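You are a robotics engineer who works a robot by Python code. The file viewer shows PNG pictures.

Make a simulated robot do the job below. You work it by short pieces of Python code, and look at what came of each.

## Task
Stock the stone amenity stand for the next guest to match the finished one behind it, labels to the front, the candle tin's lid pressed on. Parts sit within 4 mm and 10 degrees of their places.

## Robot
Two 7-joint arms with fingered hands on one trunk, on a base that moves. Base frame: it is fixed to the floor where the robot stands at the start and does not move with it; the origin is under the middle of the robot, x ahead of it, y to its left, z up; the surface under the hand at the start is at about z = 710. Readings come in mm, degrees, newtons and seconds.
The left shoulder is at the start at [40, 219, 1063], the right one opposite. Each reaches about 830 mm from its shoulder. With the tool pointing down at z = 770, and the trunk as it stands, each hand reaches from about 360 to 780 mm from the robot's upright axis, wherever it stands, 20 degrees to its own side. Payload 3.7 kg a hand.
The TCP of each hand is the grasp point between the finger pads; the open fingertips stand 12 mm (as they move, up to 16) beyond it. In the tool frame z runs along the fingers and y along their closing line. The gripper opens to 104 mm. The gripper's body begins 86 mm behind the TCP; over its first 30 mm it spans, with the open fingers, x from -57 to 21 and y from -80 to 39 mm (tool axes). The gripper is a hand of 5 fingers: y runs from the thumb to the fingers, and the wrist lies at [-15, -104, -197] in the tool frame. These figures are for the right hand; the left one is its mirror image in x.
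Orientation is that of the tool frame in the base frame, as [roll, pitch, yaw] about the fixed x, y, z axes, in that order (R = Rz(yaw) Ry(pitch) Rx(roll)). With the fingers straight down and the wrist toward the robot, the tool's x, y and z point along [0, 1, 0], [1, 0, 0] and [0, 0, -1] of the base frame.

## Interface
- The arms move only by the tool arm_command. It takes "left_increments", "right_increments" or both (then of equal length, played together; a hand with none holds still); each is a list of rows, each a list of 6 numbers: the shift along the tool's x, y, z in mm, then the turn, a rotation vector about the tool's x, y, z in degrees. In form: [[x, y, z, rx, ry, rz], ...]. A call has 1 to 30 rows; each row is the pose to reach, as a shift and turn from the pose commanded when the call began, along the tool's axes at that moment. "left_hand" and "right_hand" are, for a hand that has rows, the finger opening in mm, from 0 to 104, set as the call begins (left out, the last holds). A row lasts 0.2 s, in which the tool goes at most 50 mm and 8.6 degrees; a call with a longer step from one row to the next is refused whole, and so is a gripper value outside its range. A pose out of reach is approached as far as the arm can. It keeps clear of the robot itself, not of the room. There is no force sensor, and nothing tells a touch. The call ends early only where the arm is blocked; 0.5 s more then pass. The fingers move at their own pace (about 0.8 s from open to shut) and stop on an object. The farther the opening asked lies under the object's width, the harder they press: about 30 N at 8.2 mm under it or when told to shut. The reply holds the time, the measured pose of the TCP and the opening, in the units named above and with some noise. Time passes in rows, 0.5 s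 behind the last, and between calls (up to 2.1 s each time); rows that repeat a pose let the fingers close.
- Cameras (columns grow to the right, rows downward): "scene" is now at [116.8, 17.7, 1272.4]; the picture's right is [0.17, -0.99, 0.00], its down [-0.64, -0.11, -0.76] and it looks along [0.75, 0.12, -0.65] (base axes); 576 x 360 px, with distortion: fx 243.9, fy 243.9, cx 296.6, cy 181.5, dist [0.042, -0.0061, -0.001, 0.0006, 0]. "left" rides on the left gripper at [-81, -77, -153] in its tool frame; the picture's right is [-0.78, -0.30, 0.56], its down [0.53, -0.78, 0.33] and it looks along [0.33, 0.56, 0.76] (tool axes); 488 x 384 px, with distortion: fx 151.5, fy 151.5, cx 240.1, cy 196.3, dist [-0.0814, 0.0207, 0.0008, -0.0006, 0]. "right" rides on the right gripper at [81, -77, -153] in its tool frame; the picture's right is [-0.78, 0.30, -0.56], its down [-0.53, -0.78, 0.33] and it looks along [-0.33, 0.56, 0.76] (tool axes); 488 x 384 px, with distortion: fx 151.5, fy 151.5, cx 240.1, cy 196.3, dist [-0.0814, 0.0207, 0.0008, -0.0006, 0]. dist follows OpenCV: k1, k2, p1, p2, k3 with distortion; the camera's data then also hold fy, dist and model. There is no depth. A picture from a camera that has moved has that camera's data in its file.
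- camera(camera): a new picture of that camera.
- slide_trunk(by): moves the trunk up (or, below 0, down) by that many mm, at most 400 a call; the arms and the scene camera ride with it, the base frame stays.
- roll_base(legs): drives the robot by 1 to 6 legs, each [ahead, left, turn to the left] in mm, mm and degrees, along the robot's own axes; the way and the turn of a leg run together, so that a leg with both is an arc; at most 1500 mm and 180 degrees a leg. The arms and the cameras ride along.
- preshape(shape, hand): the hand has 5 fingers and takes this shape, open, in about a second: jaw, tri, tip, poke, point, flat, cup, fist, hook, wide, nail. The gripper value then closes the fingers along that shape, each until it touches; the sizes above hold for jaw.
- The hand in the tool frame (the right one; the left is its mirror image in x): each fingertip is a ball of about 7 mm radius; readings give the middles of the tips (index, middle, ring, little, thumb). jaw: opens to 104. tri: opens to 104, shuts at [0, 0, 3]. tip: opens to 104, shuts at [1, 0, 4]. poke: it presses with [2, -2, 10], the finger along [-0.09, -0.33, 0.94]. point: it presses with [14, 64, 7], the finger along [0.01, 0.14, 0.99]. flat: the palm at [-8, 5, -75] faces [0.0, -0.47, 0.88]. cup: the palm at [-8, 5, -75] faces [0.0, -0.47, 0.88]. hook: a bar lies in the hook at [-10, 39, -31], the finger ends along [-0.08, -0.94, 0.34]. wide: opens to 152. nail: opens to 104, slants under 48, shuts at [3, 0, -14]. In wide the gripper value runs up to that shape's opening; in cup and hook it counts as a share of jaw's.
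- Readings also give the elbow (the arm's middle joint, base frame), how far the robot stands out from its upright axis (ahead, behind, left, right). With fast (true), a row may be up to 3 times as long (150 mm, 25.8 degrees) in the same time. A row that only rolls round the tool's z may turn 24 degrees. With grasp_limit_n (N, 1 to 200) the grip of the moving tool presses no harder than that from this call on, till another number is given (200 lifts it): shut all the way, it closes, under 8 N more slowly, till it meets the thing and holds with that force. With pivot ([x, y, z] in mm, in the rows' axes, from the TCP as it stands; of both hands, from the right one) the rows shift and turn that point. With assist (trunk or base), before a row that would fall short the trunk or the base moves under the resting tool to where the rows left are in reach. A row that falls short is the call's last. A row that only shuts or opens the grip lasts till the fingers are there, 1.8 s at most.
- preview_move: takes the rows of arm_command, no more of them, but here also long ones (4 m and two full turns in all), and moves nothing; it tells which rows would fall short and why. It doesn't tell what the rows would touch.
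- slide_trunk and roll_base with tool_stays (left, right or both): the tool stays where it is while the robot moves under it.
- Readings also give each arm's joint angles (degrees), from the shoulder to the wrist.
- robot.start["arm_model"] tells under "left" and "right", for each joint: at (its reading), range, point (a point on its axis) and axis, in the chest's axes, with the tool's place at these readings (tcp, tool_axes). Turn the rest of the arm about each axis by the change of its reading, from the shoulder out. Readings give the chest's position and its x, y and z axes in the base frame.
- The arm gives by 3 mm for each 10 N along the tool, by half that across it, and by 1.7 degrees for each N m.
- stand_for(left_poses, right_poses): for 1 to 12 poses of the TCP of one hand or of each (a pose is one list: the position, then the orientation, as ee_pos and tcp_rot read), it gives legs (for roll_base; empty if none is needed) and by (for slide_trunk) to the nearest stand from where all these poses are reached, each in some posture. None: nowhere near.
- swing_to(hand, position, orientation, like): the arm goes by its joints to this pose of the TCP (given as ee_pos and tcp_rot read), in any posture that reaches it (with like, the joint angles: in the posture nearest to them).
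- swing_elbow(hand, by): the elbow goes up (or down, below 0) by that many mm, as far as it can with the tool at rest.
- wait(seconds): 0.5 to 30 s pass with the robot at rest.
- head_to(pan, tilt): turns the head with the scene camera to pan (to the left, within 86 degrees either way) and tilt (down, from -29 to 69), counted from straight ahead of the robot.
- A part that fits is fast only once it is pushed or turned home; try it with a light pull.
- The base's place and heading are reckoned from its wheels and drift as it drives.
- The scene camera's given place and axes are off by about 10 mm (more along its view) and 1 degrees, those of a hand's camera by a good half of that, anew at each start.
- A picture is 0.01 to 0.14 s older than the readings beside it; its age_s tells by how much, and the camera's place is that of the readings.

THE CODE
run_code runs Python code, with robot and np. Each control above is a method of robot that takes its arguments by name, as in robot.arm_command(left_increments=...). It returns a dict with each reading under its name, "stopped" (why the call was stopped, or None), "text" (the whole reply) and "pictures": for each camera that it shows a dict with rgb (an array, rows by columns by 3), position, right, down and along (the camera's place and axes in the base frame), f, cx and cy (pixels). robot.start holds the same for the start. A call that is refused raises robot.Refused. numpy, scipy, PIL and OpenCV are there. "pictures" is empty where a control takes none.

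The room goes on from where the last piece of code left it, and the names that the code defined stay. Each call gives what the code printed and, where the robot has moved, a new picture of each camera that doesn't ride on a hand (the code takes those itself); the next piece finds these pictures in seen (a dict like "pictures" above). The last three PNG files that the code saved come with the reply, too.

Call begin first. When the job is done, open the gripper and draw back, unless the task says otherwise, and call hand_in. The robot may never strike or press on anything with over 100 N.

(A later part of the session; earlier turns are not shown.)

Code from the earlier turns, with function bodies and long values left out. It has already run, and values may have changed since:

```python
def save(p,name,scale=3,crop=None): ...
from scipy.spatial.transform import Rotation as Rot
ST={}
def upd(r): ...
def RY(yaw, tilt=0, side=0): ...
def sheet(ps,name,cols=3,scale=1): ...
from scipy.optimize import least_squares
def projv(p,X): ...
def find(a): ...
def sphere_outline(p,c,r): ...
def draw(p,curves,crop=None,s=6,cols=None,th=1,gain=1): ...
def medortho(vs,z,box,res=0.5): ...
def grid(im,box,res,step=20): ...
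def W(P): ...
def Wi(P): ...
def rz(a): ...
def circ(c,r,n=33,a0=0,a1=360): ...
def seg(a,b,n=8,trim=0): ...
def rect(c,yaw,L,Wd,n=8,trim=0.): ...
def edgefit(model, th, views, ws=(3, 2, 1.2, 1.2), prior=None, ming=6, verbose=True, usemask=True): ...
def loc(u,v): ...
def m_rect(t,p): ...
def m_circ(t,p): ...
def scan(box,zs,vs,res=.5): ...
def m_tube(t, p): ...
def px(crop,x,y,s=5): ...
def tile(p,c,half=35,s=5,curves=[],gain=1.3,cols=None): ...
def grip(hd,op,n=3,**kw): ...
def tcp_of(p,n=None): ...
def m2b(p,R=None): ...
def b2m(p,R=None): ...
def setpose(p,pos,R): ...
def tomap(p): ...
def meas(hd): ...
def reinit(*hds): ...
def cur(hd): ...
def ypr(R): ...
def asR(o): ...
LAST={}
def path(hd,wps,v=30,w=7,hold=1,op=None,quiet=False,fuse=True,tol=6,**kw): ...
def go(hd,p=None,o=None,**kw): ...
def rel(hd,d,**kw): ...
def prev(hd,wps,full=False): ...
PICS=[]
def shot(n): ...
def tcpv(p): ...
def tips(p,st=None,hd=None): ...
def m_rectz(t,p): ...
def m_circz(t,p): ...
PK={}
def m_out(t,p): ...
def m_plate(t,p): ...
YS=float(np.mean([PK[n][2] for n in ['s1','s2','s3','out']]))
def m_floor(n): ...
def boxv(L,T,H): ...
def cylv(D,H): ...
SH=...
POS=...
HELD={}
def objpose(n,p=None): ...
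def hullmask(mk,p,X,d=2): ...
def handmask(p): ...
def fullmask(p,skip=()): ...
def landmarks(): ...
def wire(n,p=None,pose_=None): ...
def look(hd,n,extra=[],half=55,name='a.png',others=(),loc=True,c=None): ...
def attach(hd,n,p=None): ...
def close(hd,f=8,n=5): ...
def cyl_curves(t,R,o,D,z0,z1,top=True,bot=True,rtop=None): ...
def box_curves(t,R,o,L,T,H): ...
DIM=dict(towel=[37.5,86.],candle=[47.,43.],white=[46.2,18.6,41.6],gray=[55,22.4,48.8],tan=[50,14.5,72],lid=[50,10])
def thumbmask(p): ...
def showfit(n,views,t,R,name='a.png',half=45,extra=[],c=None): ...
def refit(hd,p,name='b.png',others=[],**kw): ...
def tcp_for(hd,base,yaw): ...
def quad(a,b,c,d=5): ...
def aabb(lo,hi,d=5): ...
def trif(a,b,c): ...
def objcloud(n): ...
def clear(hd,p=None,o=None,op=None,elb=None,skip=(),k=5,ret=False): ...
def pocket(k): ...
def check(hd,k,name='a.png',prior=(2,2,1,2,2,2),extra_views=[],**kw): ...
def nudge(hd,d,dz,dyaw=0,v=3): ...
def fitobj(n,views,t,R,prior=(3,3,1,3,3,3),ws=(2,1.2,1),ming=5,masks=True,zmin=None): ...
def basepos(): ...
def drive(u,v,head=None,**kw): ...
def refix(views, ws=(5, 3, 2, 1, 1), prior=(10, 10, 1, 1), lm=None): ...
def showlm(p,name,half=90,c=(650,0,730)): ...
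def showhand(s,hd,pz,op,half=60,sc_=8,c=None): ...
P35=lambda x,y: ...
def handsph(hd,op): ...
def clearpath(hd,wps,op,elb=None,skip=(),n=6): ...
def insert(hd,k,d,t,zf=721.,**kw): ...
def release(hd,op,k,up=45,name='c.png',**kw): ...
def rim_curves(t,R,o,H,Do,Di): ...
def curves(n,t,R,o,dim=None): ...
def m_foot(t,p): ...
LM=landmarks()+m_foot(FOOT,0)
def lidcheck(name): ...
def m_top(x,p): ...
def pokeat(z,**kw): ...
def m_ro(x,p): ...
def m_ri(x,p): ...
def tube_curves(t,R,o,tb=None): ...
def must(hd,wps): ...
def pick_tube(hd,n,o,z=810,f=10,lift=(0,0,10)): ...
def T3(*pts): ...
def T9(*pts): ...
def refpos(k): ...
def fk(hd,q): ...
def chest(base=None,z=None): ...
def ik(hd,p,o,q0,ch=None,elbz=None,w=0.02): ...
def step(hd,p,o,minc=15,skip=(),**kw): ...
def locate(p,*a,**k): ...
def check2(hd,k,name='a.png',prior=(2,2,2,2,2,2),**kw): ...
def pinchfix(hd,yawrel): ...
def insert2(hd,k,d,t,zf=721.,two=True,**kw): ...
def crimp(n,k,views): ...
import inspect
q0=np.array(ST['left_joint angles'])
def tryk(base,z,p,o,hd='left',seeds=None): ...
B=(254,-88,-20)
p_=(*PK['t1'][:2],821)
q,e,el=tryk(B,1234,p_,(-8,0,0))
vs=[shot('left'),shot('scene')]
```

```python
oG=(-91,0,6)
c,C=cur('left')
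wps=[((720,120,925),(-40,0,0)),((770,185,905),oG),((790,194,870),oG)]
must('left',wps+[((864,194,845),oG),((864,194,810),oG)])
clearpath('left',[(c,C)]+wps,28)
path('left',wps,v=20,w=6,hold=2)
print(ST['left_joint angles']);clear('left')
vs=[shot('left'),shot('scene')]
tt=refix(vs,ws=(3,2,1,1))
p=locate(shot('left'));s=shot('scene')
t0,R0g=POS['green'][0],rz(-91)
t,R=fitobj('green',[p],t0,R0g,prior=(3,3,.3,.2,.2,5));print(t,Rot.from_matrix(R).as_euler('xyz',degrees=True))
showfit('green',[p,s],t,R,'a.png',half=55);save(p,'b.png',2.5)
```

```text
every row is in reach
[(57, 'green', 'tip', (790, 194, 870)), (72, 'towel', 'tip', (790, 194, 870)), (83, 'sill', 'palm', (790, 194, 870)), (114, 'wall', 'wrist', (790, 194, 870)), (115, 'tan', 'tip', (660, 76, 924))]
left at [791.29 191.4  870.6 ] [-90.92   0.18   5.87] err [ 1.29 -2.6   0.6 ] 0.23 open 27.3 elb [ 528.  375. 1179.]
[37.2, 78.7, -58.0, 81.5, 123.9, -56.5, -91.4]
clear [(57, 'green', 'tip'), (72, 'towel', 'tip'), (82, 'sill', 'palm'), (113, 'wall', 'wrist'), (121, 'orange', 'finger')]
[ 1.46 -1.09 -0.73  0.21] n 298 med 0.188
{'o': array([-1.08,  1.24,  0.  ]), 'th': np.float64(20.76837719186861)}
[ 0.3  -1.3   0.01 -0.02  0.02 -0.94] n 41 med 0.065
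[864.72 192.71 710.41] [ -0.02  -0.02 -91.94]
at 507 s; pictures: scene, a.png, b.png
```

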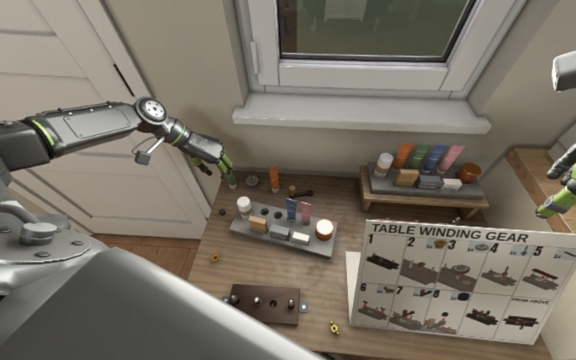

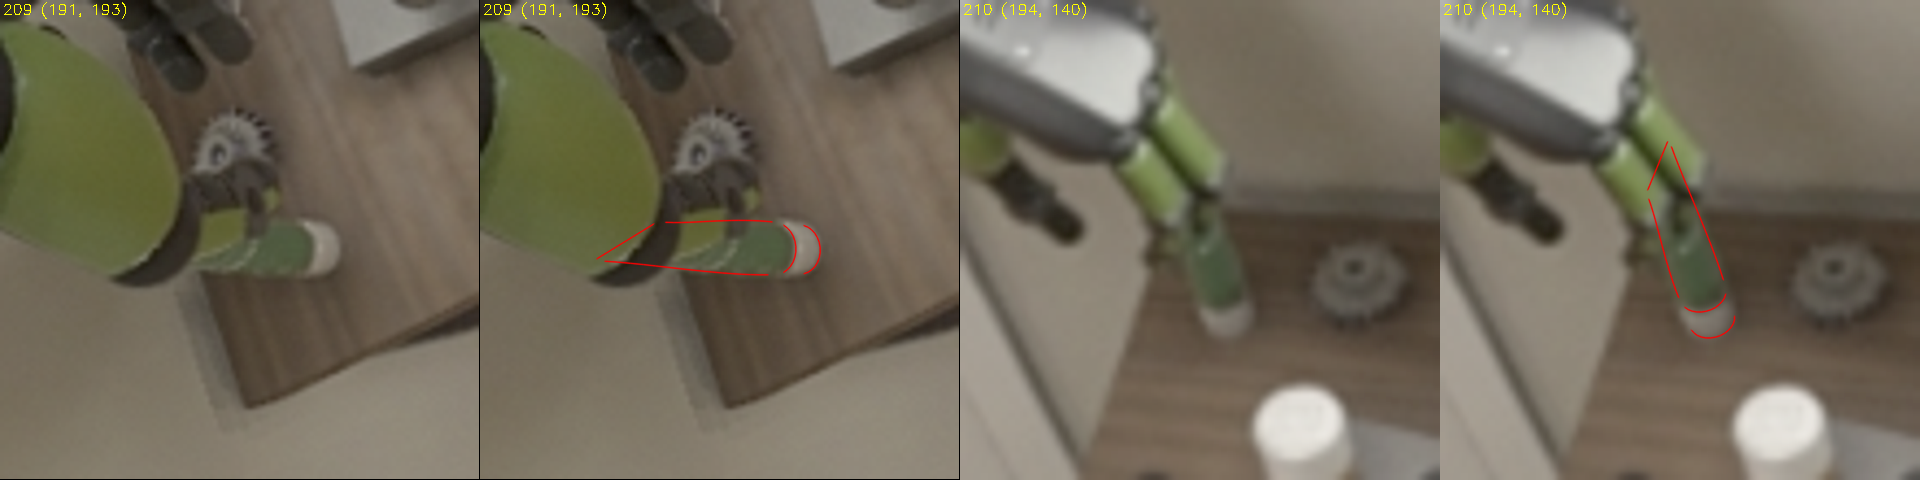

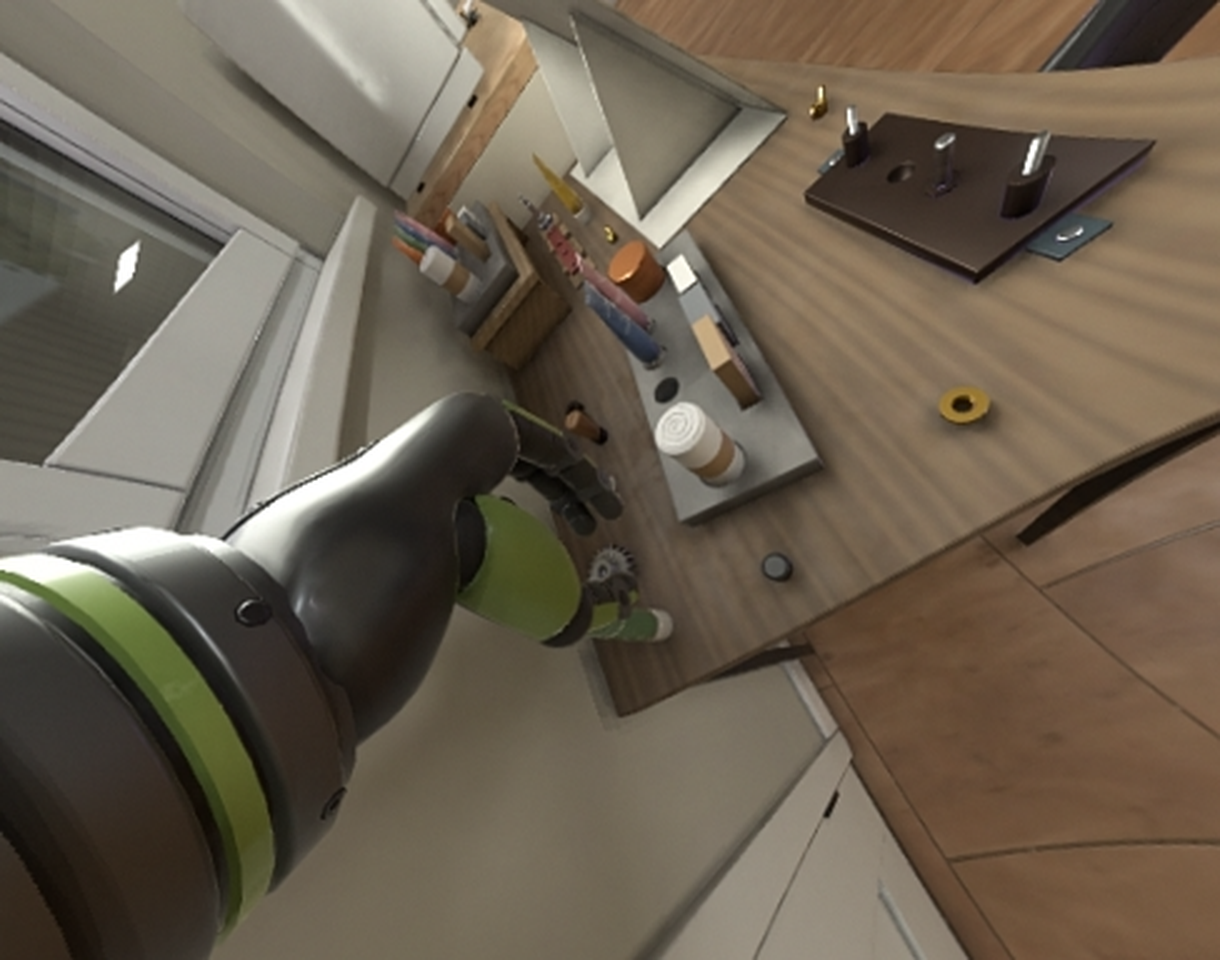

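```python
POS['green']=(t,R)
step('left',(838,193,850),oG,skip=('green',),v=12)
p1=locate(shot('left'))
step('left',(862,193,846),oG,skip=('green',),v=8)
p2=locate(shot('left'));s=shot('scene')
t,R=fitobj('green',[p1,p2],*POS['green'],prior=(3,3,.3,.2,.2,5));print(t,Rot.from_matrix(R).as_euler('xyz',degrees=True))
a,A=tcpv(p2);print(a,A.T@(t+[0,0,100]-a))
showfit('green',[p1,p2],t,R,'a.png',half=55);save(p2,'b.png',2.5)
```

```text
every row is in reach
left at [840.36 190.26 851.85] [-91.15   0.2    5.94] err [ 2.36 -2.74  1.85] 0.27 open 27.3 elb [ 558.  343. 1141.]
clear [(38, 'sill', 'palm'), (65, 'wall', 'wrist'), (86, 'towel', 'finger'), (100, 'orange', 'finger')]
[42.6, 67.7, -56.9, 65.0, 119.4, -63.9, -94.8]
every row is in reach
left at [862.73 192.19 847.81] [-91.13   0.27   5.9 ] err [ 0.73 -0.81  1.81] 0.33 open 27.3 elb [ 579.  321. 1133.]
clear [(22, 'sill', 'palm'), (42, 'wall', 'wrist'), (98, 'orange', 'finger'), (103, 'towel', 'finger')]
[48.7, 63.3, -61.1, 55.7, 120.1, -67.0, -98.2]
[-0.65  0.13  0.03 -0.08 -0.05 -1.08] n 110 med 0.153
[864.14 192.72 710.44] [  0.04  -0.1  -93.01]
[862.21 189.96 843.69] [-1.56 -3.2  33.23]
at 510 s; pictures: scene, a.png, b.png
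```

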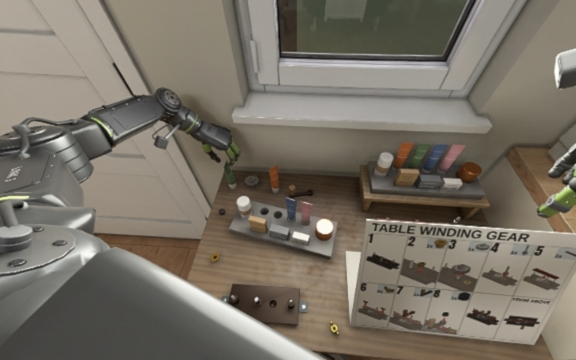

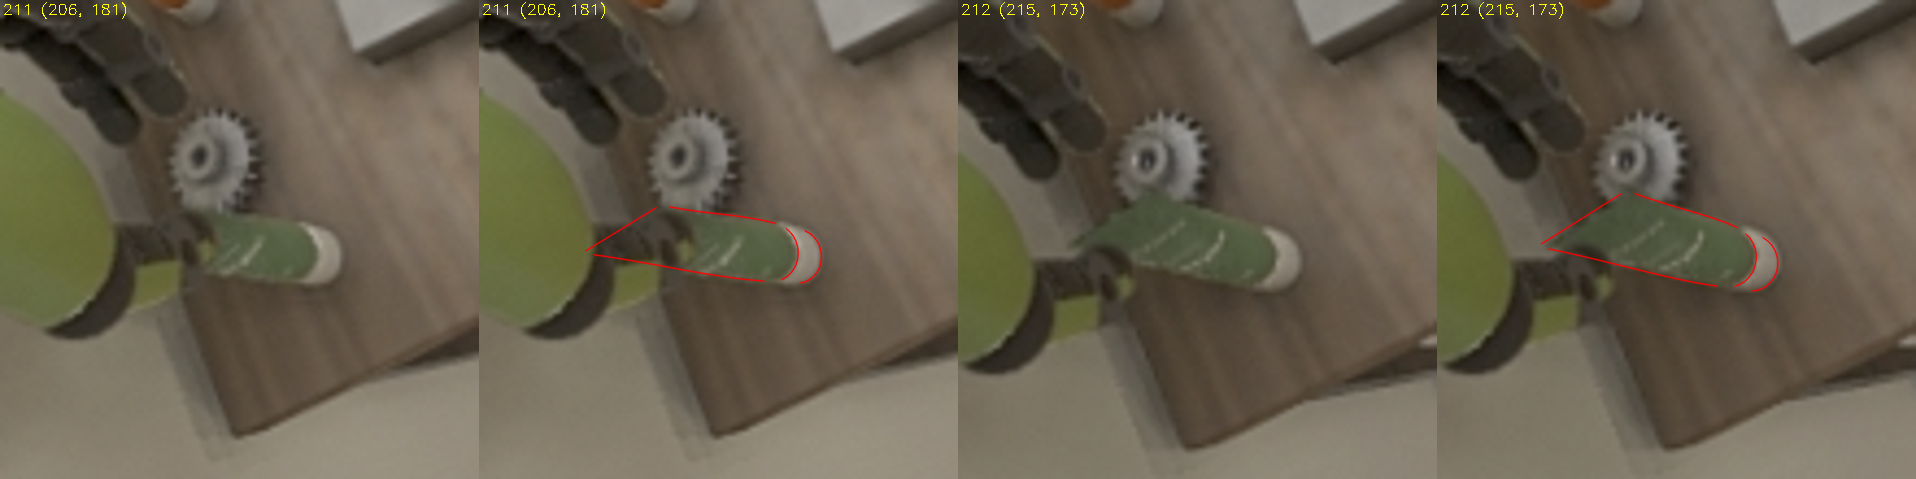

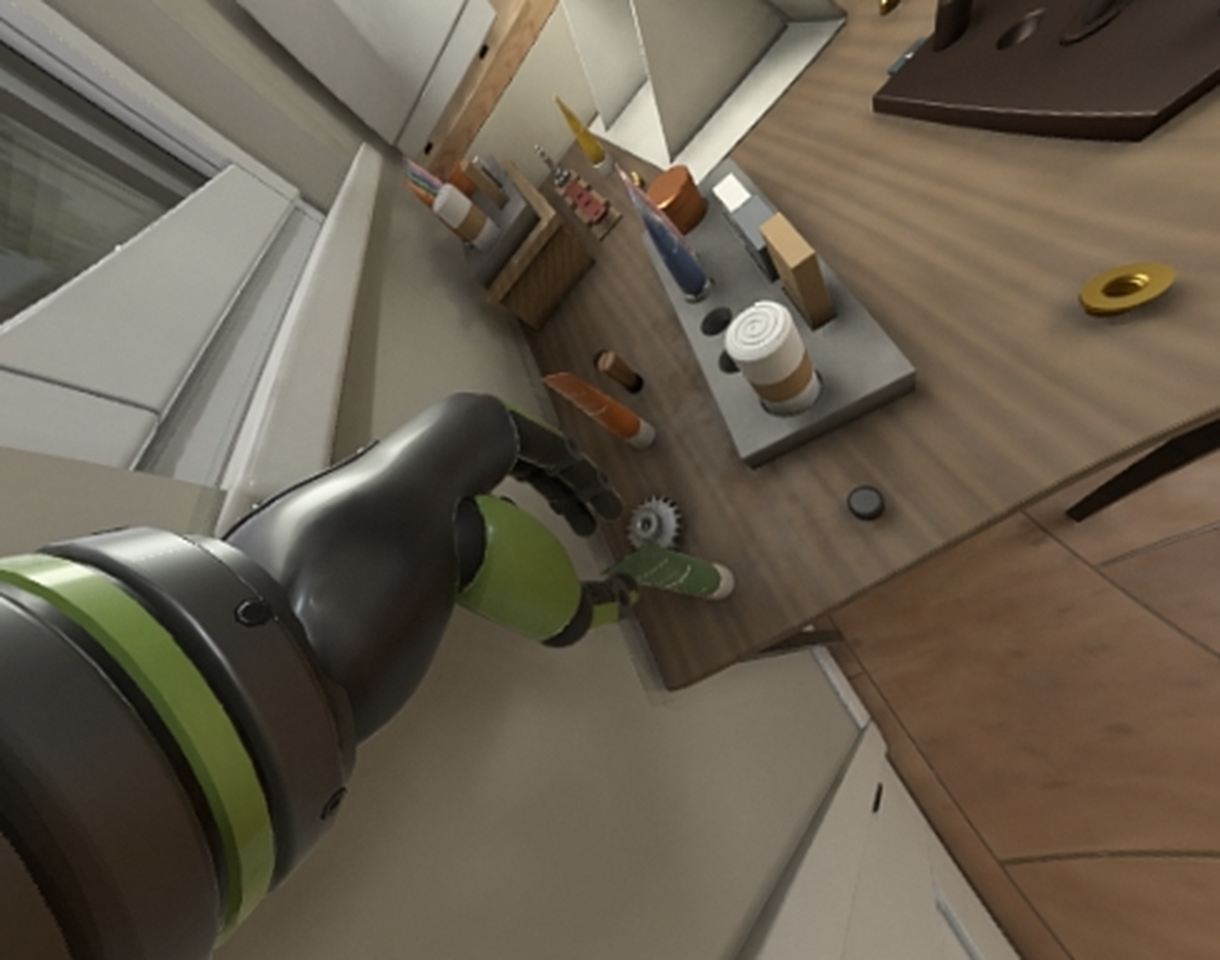

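```python
POS['green']=(t,R)
oG=(-92,0,6)
pick_tube('left','green',oG,z=811,f=10,lift=(-2,0,10))
```

```text
left at [866.   192.2  819.03] [-91.71  -0.35   6.22] err [ 1.86 -0.52  0.03] 0.52 open 27.3 elb [ 586.  308. 1121.]
[-0.62 -0.23 -0.02 -0.08  0.35  1.11] n 58 med 0.114
tube-tcp [-1.76  2.24]
left at [863.67 195.46 812.09] [-91.7   -0.36   6.2 ] err [0.48 1.09 1.09] 0.4 open 27.3 elb [ 583.  306. 1114.]
[ 1.37  2.29  0.   -0.06  0.03  0.64] n 57 med 0.093
open 6.4 [[-8.0, 9.0, 3.0], [9.1, 9.1, 4.2], [-0.2, -9.9, 2.6]]
[-1.37 -0.53 -0.02  0.03 -0.23  0.33] n 56 med 0.082
obj base [863.31 194.07 710.4 ] tilt/yaw [ -0.1   -0.21 -90.93] in tool [-10.37  -1.12  97.5 ]
left at [859.75 195.06 821.37] [-91.64  -0.35   6.21] err [-1.45  0.68  0.36] 0.44 open 5.7 elb [ 577.  316. 1123.]
[-0.02  0.01 -0.19  0.98 -1.95 -3.19] n 56 med 0.127
obj base [863.04 197.85 723.6 ] tilt/yaw [  1.79   1.32 -94.06] in tool [-7.31 -2.7  97.96]
5.7 [[-8.0, 9.0, 3.0], [9.1, 9.1, 4.2], [25.6, -3.3, -66.2], [37.6, -5.2, -70.8], [0.1, -10.3, 3.4]]
at 517 s; pictures: scene, b.png, a.png
```

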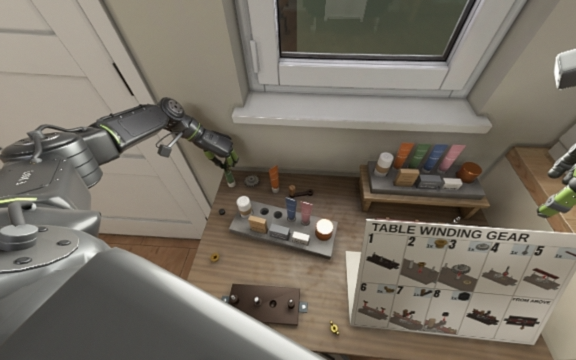

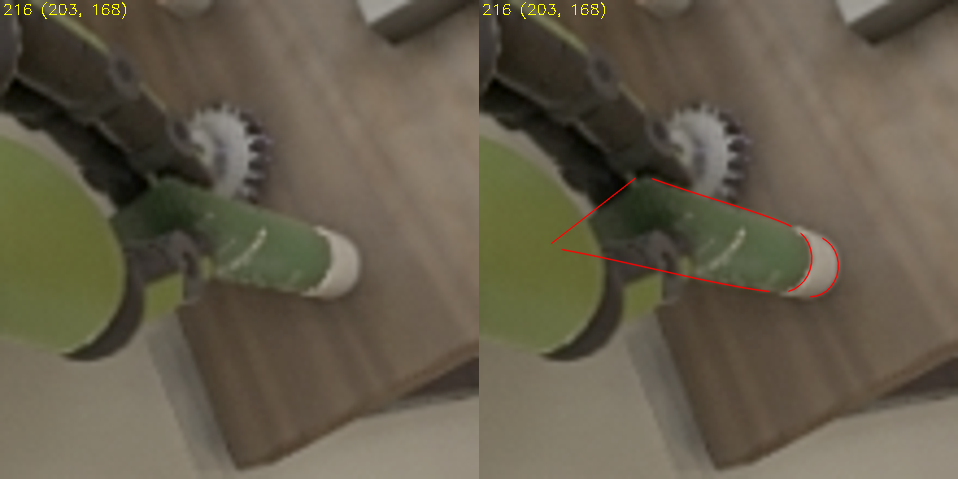

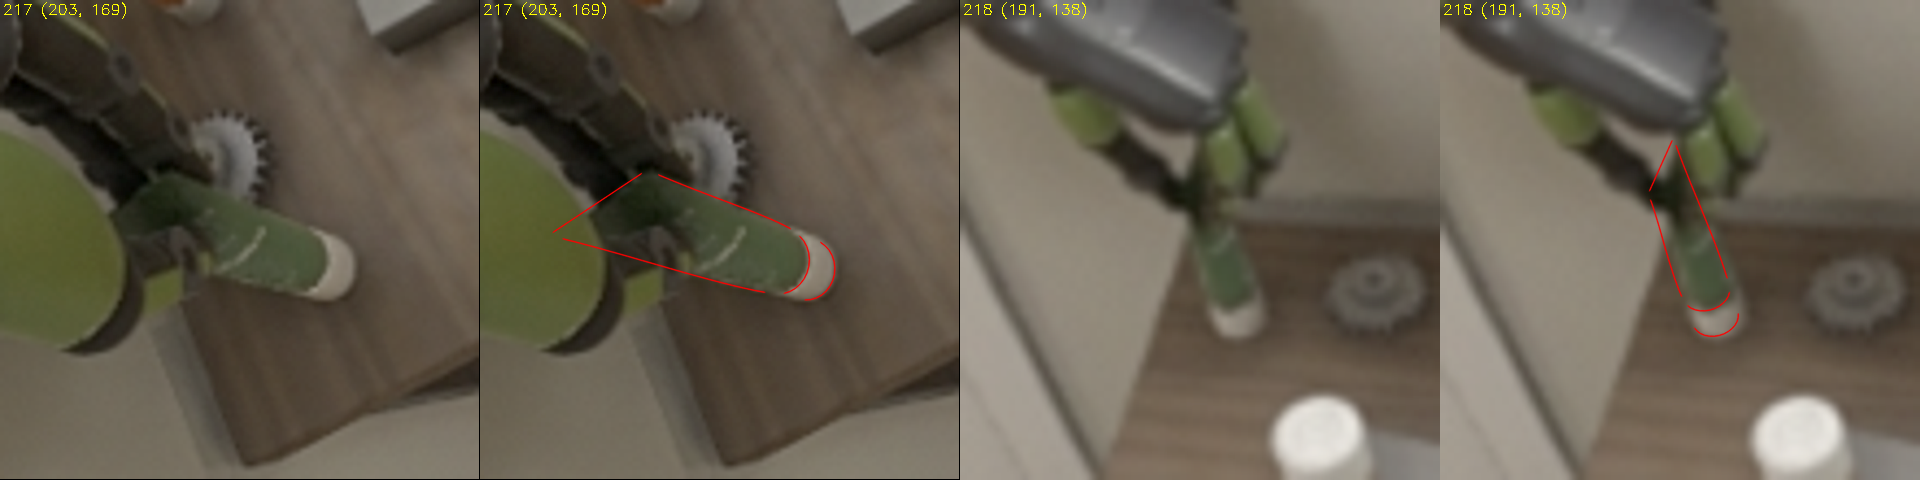

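```python
K='t2'
print(np.ptp(SH['green'],axis=0))
pT,AT=tcp_for('left',(*PK[K][:2],800),YS);print(pT,ypr(AT))
c,C=cur('left')
AT=RY(-8.5,ypr(AT)[1],ypr(AT)[2]);pT=np.array([*PK[K][:2],800])-AT@HELD['left'][1];print(pT)
wps=[((815,192,840),C),((795,185,935),C),((785,110,935),(-50,0,5)),((pT[0]+3,pT[1]+18,935),AT),((pT[0],pT[1]+5,pT[2]),AT)]
must('left',wps+[(pT-[0,0,79],AT)])
clearpath('left',[(c,C)]+wps+[(pT-[0,0,79],AT)],8)
path('left',wps[:2],v=12,w=5)
path('left',wps[2:4],v=14,w=5,hold=2)
print(ST['left_joint angles'],ST['left_opening'])
p=locate(shot('left'));s=locate(shot('scene'),prior=(3,3,3,.3,.3,.3));t,R=refit('left',p,others=[s],prior=(2,2,2,2,2,2));showfit('green',[p,s],t,R,'a.png',half=55)
```

```text
[ 25.   34.6 121. ]
[747.58  12.97 898.26] [-8.18  0.91  4.31]
[747.58  12.96 898.26]
every row is in reach
[(17, 'blue', 'tip', (747, 12, 819)), (41, 'wall', 'wrist', (861, 194, 821)), (42, 'sill', 'palm', (861, 194, 821)), (45, 'tan', 'tip', (747, 12, 819)), (55, 'gray', 'tip', (747, 12, 819))]
left at [793.24 185.36 934.6 ] [-91.66  -0.33   6.28] err [-1.76  0.36 -0.4 ] 0.44 open 5.8 elb [ 520.  384. 1200.]
left at [749.52  30.76 936.69] [-8.69  1.03  4.36] err [-1.06 -0.2   1.69] 0.24 open 5.8 elb [ 564.  332. 1130.]
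[42.2, 64.6, -58.4, 129.3, 30.2, -82.6, 70.3] 5.8
[ 2.11  1.06 -3.31 -0.61  3.18 -4.41] n 118 med 0.23
obj base [745.8   31.48 834.12] tilt/yaw [ -1.33   2.79 -15.49] in tool [ -7.72  -5.72 101.06]
at 524 s; pictures: scene, a.png
```

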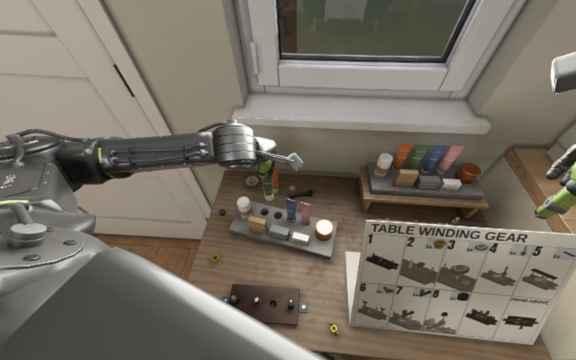

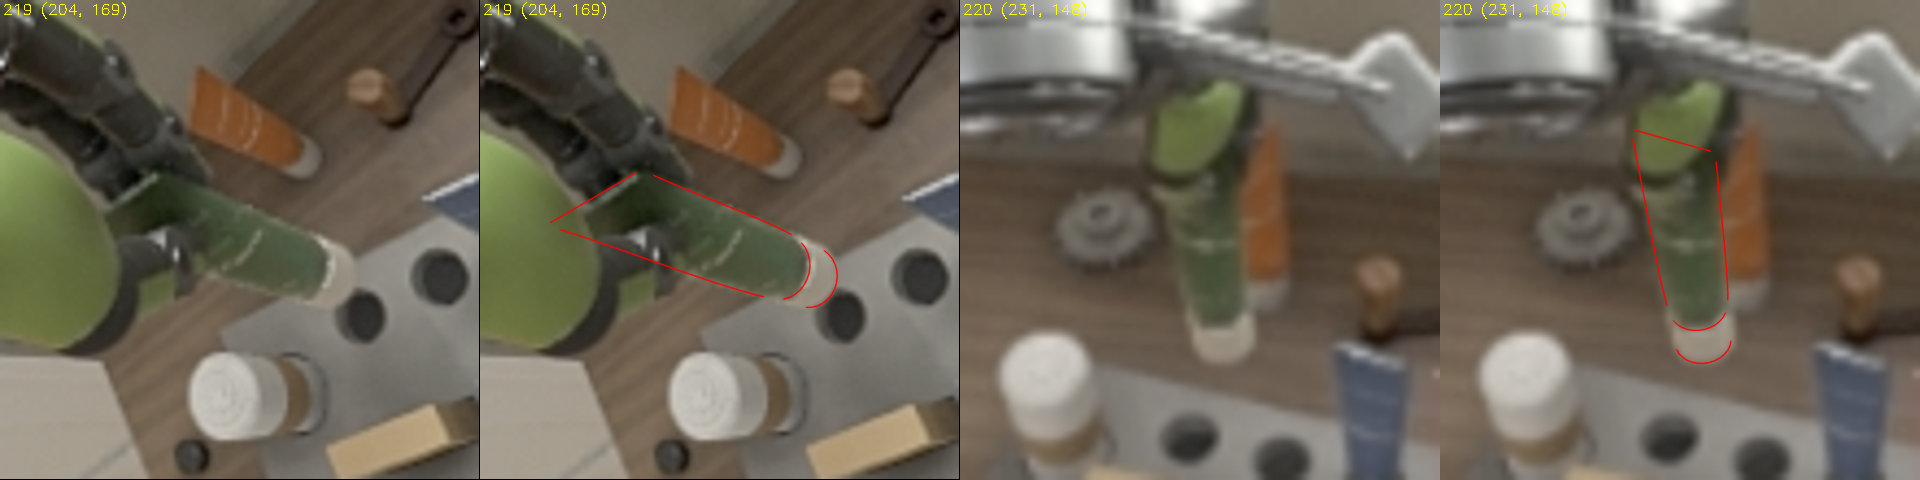

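```python
def pinchfix2(hd,yawrel,x0=0):
    n,t,R=HELD[hd];f=np.array(ST[hd+'_fingertips']);c=np.array([x0,((f[0,1]+f[1,1])/2+f[4,1])/2,3.5])
    z=(c-t)/np.linalg.norm(c-t);x=np.array([np.sin(np.radians(yawrel)),np.cos(np.radians(yawrel)),0]);x-=z*(x@z);x/=np.linalg.norm(x)
    HELD[hd]=(n,t,np.array([x,np.cross(z,x),z]).T)
n_,t_,R_=HELD['left'];print('axis at pinch',t_+R_[:,2]*(t_[2]-3.5)/-R_[2,2])
HELD['left']=(n_,np.array([-7.7,-5.,100.]),R_)
pinchfix2('left',-1.5,0)
pT,AT=tcp_for('left',(*PK[K][:2],790),YS);print(pT,ypr(AT))
path('left',[(pT+[0,10,25],AT),(pT+[0,3,0],AT)],v=8,w=2,hold=2)
d,t,R=check2('left',K);print(Rot.from_matrix(R).as_euler('xyz',degrees=True))
```

```text
axis at pinch [1.29 1.12 3.5 ]
[746.52  12.9  890.42] [-9.02  2.8   4.56]
left at [744.51  14.53 890.79] [-9.06  2.68  4.36] err [-2.01 -1.38  0.37] 0.23 open 6.9 elb [ 568.  319. 1108.]
[  1.45   0.18  -0.17  -0.93   0.88 -10.65] n 110 med 0.189
obj base [745.36  13.33 789.88] tilt/yaw [ -1.36   0.69 -21.26] in tool [ -8.83  -4.96 100.05]
to pocket [ 1.1  -0.14] base z 789.8770234309453 open 6.9
[ -1.36   0.69 -21.26]
at 526 s; pictures: scene, a.png
```

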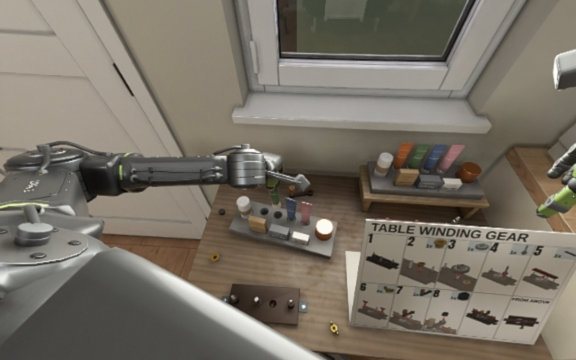

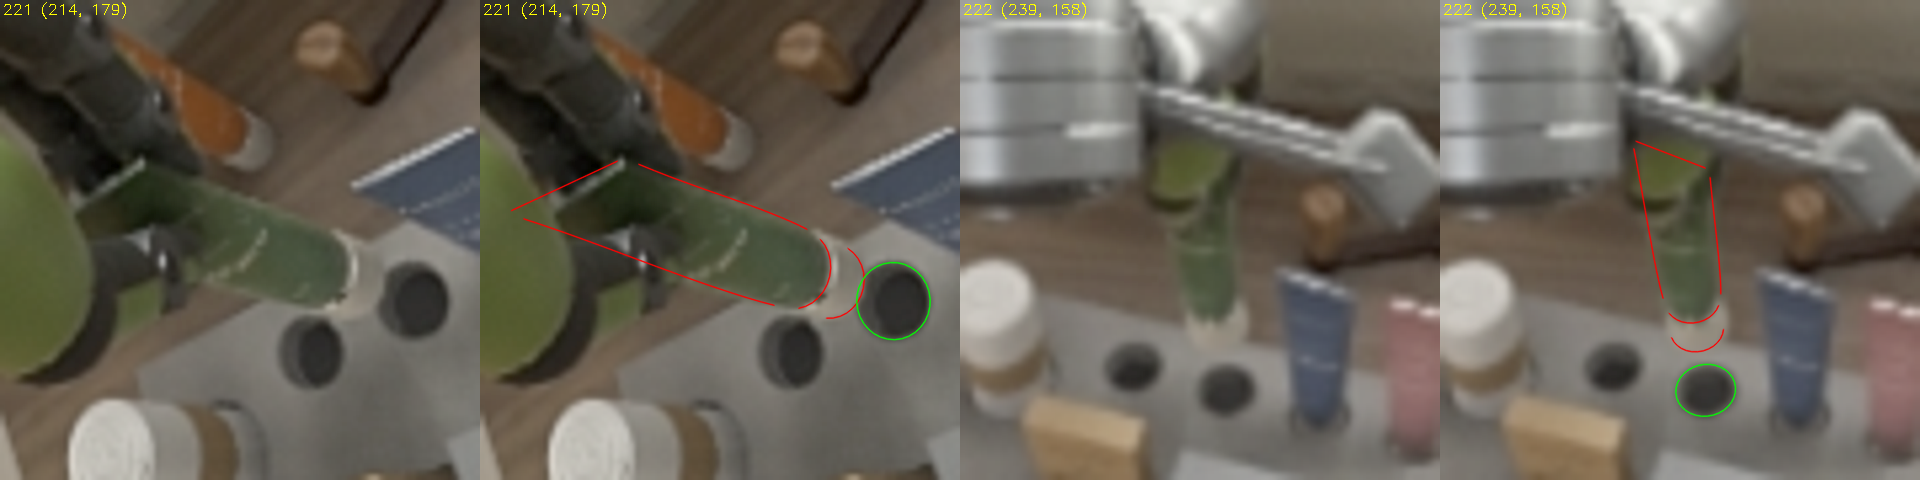

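```python
upd(robot.wait(seconds=.5))
p=LAST['pv']
top=t+R@[0,0,121]
ims=[]
for yaw in (-4,-10.7,-18):
    corner=top+R@[0,-17.3,0]
    L=np.array([corner+rz(yaw)@[0,s_,0] for s_ in np.linspace(0,34.6,8)])
    ims.append(tile(p,top,20,12,[L+[0,0,2.5]],1.8))
sheet([tile(p,top,20,12,[],1.8)]+ims,'a.png',4)
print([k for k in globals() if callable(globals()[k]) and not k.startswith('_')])
```

```text
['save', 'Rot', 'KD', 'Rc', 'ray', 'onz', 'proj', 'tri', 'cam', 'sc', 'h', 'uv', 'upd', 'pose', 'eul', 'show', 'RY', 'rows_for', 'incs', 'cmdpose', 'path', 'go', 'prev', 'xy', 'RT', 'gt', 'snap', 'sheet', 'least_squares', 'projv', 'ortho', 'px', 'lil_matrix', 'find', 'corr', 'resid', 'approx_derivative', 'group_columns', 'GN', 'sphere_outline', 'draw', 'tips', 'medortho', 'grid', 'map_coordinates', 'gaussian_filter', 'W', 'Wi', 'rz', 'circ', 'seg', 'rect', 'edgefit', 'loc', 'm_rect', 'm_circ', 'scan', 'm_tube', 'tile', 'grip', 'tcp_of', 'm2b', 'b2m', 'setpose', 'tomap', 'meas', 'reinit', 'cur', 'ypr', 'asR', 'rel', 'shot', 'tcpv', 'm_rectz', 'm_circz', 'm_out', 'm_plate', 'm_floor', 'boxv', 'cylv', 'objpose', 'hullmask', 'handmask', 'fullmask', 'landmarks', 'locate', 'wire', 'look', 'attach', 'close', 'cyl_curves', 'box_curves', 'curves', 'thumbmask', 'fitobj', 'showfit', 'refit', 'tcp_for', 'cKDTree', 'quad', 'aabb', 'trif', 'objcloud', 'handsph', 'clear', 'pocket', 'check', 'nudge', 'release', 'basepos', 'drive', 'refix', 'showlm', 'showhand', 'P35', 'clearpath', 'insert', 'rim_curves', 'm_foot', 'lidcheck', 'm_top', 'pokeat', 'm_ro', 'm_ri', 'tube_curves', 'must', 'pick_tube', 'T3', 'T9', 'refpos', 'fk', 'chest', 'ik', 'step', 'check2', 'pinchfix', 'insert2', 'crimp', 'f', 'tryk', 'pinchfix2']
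at 527 s; pictures: scene, a.png
```

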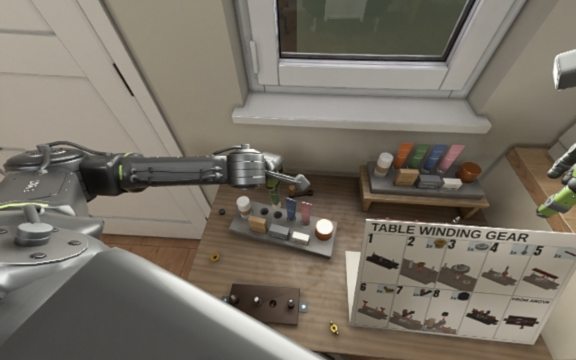

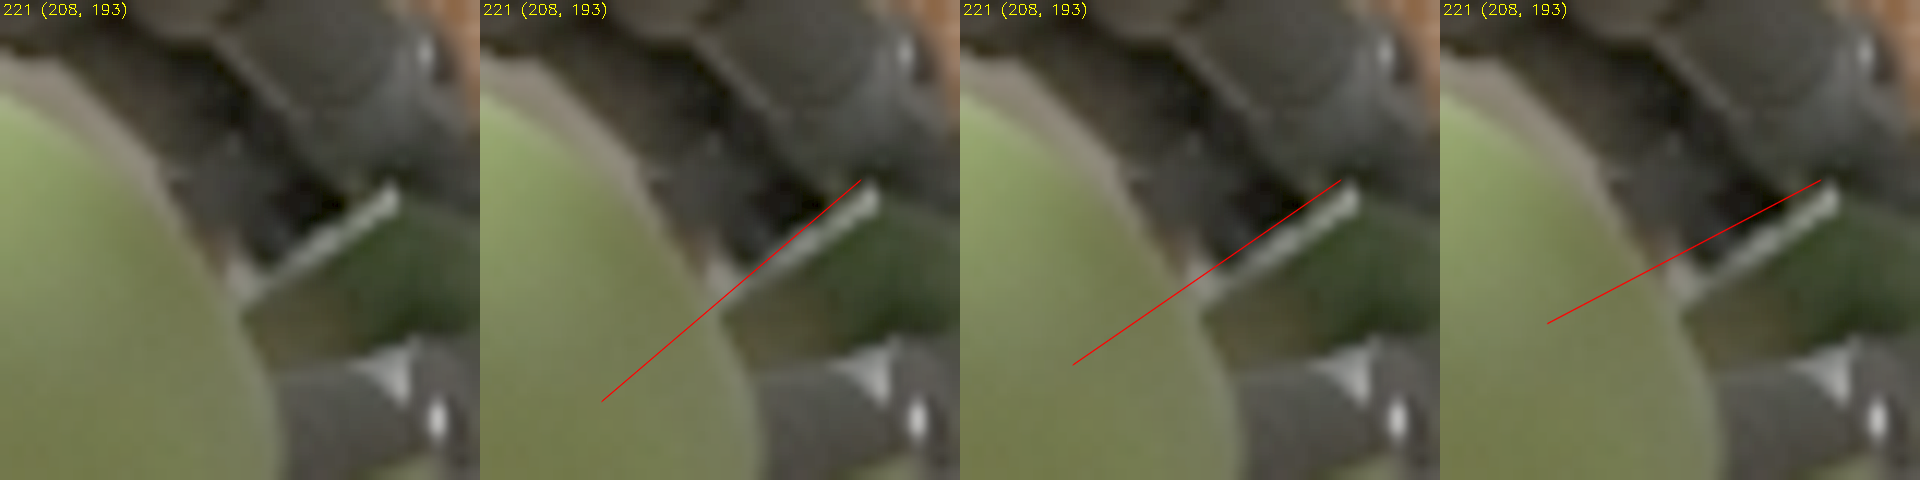

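```python
pinchfix2('left',-1.5,0)
nudge('left',d*.6,743-t[2],v=6)
d,t,R=check2('left',K,prior=(2,2,1.5,1,1,.3));print(Rot.from_matrix(R).as_euler('xyz',degrees=True));clear('left')
```

```text
left at [745.46  14.94 844.36] [-9.01  2.81  4.37] err [-1.21 -0.54  0.72] 0.14 open 6.9 elb [ 561.  314. 1089.]
[ 2.14  3.28  2.3  -3.05  2.26 -0.06] n 119 med 0.24
obj base [744.53  12.02 746.41] tilt/yaw [ -4.29   1.49 -10.8 ] in tool [-10.37  -6.01  97.3 ]
to pocket [1.92 1.18] base z 746.4075143135053 open 6.9
[ -4.29   1.49 -10.8 ]
clear [(18, 'blue', 'tip'), (56, 'tan', 'tip'), (62, 'pink', 'finger'), (74, 'towel', 'tip'), (75, 'gray', 'tip')]
at 529 s; pictures: scene, a.png
```

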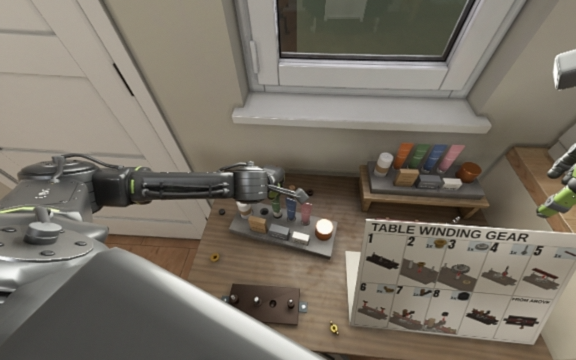

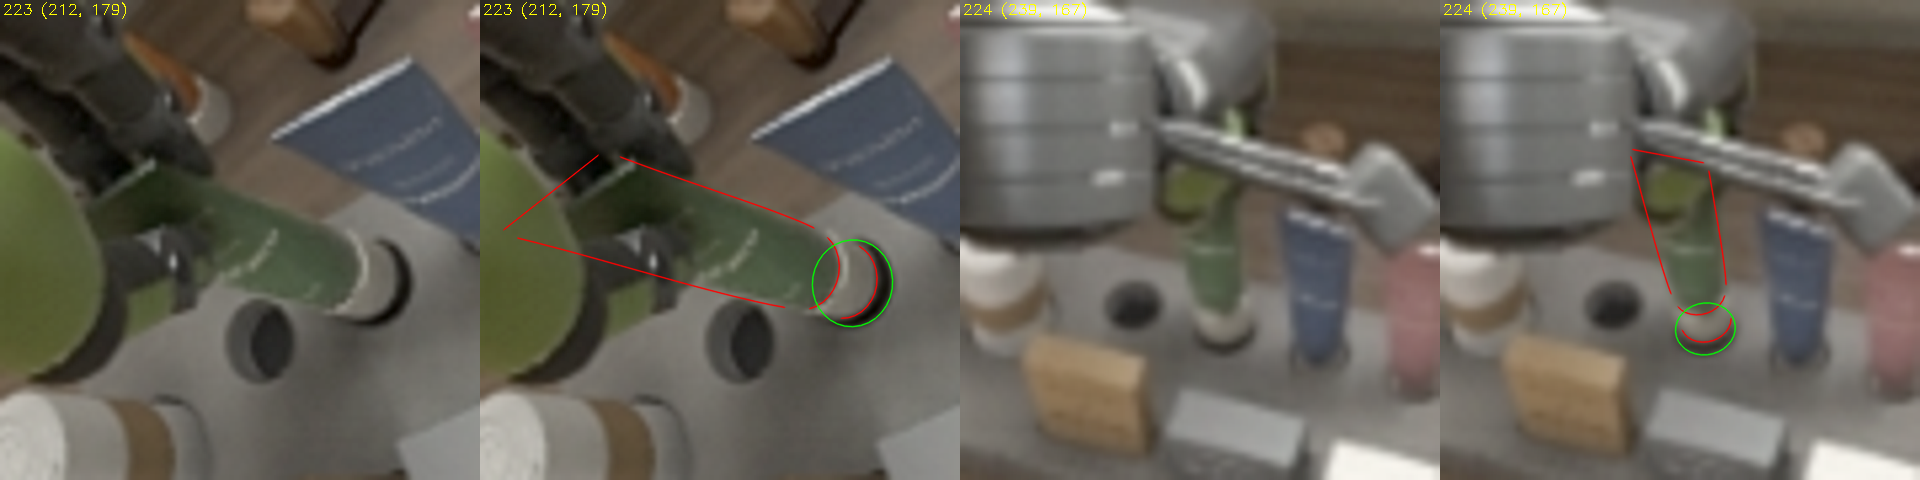

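```python
def heldfit(hd,pairs,yawrel=-1.5,prior=(3,3,3,1.5),ws=(2,1.2,1),b0=None,x0=0):
    n=HELD[hd][0];f=np.array(ST[hd+'_fingertips']);yc=((f[0,1]+f[1,1])/2+f[4,1])/2
    b0=HELD[hd][1] if b0 is None else np.array(b0,float)
    def rel_(x):
        t=b0+x[:3];c=np.array([x0+x[3],yc,3.5]);z=(c-t)/np.linalg.norm(c-t);xx=np.array([np.sin(np.radians(yawrel)),np.cos(np.radians(yawrel)),0]);xx-=z*(xx@z);xx/=np.linalg.norm(xx)
        return t,np.array([xx,np.cross(z,xx),z]).T
    T={};views=[]
    for pr in pairs:
        for v in pr: T[id(v)]=tcpv(pr[0]);views.append(v);v['mask']=thumbmask(v)
    def m(x,p):
        a,A=T[id(p)];t,R=rel_(x);cs=curves(n,a+A@t,A@R,p['position'])
        return cs
    x=edgefit(m,np.zeros(4),views,ws,prior=prior)
    HELD[hd]=(n,*rel_(x));print('in tool',HELD[hd][1],'x0',x0+x[3]);return x
def check3(hd,k,name='a.png',**kw):
    p=locate(shot(hd));s=locate(shot('scene'),prior=(3,3,3,.3,.3,.3));heldfit(hd,[(p,s)],**kw);n=HELD[hd][0];t,R=objpose(n,p)
    d=np.r_[PK[k][:2]-t[:2]];print('to pocket',d,'base z',t[2],'tilt',Rot.from_matrix(R).as_euler('xyz',degrees=True),'open',ST[hd+'_opening'])
    showfit(n,[p,s],t,R,name,extra=pocket(k));LAST['pv']=p;return d,t,R
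upd(robot.wait(seconds=.5))
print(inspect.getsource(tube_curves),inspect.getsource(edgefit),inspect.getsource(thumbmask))
d,t,R=check3('left',K,b0=(-8.5,-5,100))
```

```text
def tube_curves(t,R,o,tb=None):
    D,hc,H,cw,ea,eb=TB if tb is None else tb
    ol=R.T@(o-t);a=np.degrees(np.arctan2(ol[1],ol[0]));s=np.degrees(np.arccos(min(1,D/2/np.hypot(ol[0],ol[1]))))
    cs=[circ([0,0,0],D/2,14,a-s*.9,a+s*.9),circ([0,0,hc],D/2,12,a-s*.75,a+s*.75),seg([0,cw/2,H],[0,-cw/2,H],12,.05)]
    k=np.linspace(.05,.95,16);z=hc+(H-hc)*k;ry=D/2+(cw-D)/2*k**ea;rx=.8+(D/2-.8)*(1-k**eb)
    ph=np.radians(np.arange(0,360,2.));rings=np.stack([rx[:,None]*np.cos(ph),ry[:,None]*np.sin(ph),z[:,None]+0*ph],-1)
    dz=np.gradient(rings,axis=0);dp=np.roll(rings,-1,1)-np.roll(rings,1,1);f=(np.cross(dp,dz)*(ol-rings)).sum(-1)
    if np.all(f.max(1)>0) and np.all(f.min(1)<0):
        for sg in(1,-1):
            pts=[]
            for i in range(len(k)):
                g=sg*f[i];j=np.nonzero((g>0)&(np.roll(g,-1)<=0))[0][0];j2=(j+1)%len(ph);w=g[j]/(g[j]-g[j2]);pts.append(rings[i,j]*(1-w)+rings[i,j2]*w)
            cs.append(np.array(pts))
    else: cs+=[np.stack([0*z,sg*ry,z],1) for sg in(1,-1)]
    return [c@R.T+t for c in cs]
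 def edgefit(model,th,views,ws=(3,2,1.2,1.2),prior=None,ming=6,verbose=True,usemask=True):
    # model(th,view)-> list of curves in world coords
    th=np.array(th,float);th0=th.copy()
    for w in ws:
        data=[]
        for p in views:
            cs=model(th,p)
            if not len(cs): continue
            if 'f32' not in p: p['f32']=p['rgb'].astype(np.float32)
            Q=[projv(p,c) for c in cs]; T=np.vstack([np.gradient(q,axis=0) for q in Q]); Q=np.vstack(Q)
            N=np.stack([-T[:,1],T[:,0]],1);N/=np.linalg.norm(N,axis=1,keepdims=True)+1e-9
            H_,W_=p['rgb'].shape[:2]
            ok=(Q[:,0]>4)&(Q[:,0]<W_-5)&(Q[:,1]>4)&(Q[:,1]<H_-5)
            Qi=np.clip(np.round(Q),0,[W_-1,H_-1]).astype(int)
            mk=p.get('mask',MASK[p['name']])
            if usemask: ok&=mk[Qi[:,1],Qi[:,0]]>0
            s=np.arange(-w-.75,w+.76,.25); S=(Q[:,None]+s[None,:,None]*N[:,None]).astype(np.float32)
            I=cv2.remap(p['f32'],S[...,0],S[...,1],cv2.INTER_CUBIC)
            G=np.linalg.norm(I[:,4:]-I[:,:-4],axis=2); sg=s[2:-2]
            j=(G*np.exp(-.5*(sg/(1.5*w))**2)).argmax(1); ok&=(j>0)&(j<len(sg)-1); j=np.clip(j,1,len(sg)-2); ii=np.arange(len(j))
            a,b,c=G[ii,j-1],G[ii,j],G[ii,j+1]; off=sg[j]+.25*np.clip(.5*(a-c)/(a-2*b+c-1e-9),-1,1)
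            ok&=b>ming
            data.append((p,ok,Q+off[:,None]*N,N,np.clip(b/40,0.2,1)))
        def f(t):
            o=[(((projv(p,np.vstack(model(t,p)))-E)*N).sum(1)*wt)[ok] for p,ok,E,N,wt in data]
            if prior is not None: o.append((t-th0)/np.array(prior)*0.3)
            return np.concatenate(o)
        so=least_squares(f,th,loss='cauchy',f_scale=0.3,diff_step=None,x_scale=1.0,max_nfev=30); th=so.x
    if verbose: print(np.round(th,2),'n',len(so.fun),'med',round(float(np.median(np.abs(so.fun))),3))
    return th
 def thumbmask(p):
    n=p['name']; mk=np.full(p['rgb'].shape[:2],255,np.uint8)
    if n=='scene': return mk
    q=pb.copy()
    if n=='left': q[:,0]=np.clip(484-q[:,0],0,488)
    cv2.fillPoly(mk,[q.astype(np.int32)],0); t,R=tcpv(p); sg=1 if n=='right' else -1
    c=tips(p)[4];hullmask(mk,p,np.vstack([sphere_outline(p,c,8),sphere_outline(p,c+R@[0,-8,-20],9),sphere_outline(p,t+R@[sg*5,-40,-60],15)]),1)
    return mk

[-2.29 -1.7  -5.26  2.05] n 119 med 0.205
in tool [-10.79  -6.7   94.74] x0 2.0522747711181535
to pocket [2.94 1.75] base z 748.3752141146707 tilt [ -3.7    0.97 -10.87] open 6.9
at 529 s; pictures: scene, a.png
```

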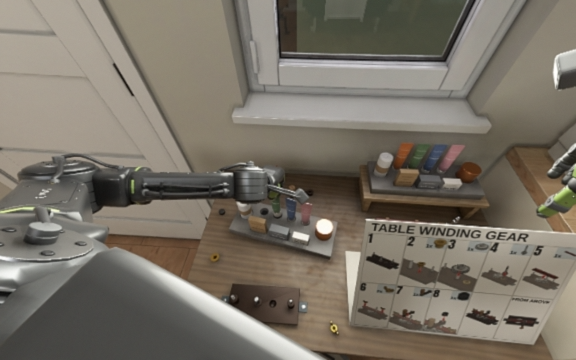

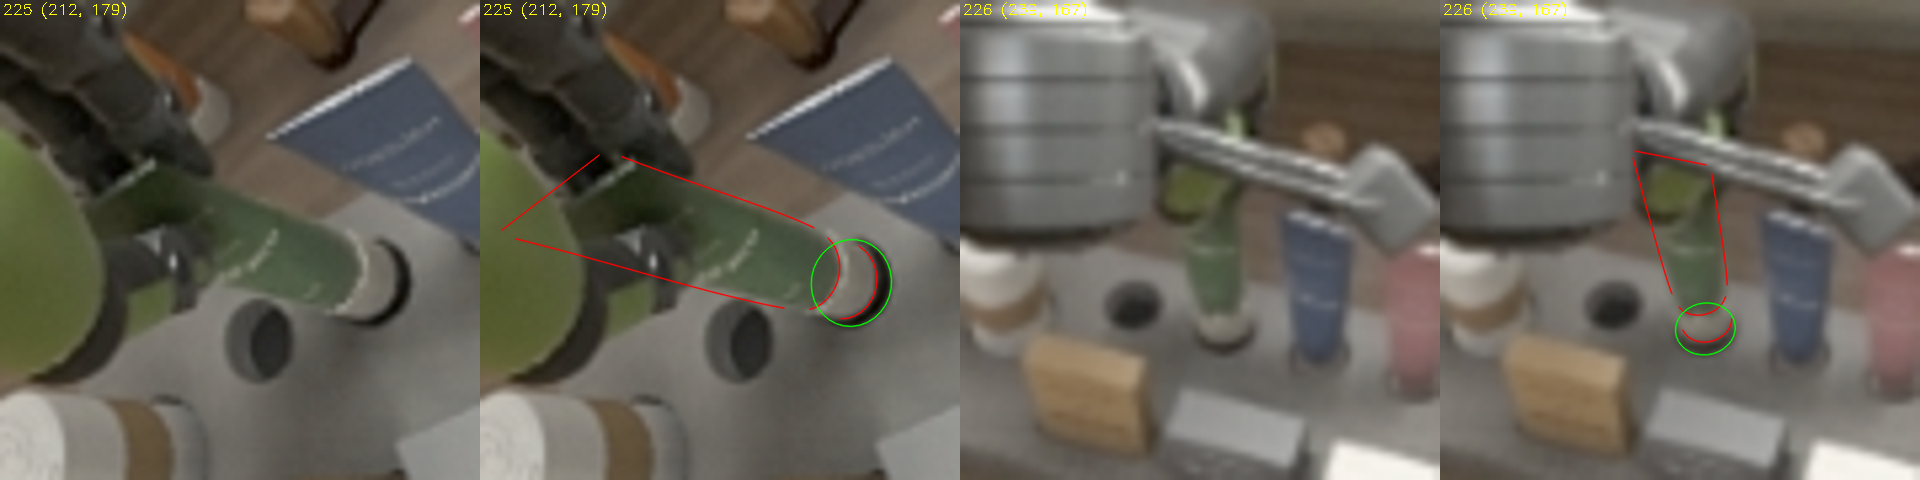

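```python
def heldfit2(hd,p,s,corner,yawrel=-1.5,b0=None,ws=(2,1.2,1)):
    n=HELD[hd][0];f=np.array(ST[hd+'_fingertips']);yc=((f[0,1]+f[1,1])/2+f[4,1])/2
    b=np.array(HELD[hd][1] if b0 is None else b0,float);x0=0.;a,A=tcpv(p)
    def rel_(t,x0):
        c=np.array([x0,yc,3.5]);z=(c-t)/np.linalg.norm(c-t);xx=np.array([np.sin(np.radians(yawrel)),np.cos(np.radians(yawrel)),0]);xx-=z*(xx@z);xx/=np.linalg.norm(xx)
        return np.array([xx,np.cross(z,xx),z]).T
    views=[v for v in (p,s) if v is not None]
    for v in views: v['mask']=thumbmask(v)
    for it in range(3):
        def g(y):
            t=np.r_[b[:2],y[0]];R=rel_(t,y[1]);return projv(p,np.array([a+A@(t+R@[0,-17.3,121])]))[0]-corner
        so=least_squares(g,[b[2],x0]);b[2],x0=so.x
        def m(x,v):
            t=b+[x[0],x[1],0];cs=curves(n,a+A@t,A@rel_(t,x0),v['position']);return [cs[0],cs[1],cs[3][:7],cs[4][:7]]
        x=edgefit(m,np.zeros(2),views,ws,prior=(3,3),verbose=it==2);b[:2]+=x
    HELD[hd]=(n,b,rel_(b,x0));print('in tool',b,'x0',round(x0,2))
p,s=PICS[-2],PICS[-1];p=LAST['pv'];s=locate(s,prior=(3,3,3,.3,.3,.3))
upd(robot.wait(seconds=.5))
for ss in (None,s):
    heldfit2('left',p,ss,(240.6,208.75),b0=(-8.5,-5,100));t,R=objpose('green',p);print(t,PK[K][:2]-t[:2],Rot.from_matrix(R).as_euler('xyz',degrees=True))
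showfit('green',[p,s],t,R,'a.png',extra=pocket(K))
```

```text
[ 0.01 -0.03] n 42 med 0.31
in tool [ -8.36  -4.54 102.42] x0 2.35
[746.49  14.   741.02] [-0.04 -0.81] [ -1.83  -0.5  -10.7 ]
[0.   0.03] n 79 med 0.328
in tool [ -8.54  -3.79 102.22] x0 2.2
[747.19  13.69 741.24] [-0.73 -0.5 ] [ -1.85  -0.93 -10.69]
at 530 s; pictures: scene, a.png
```

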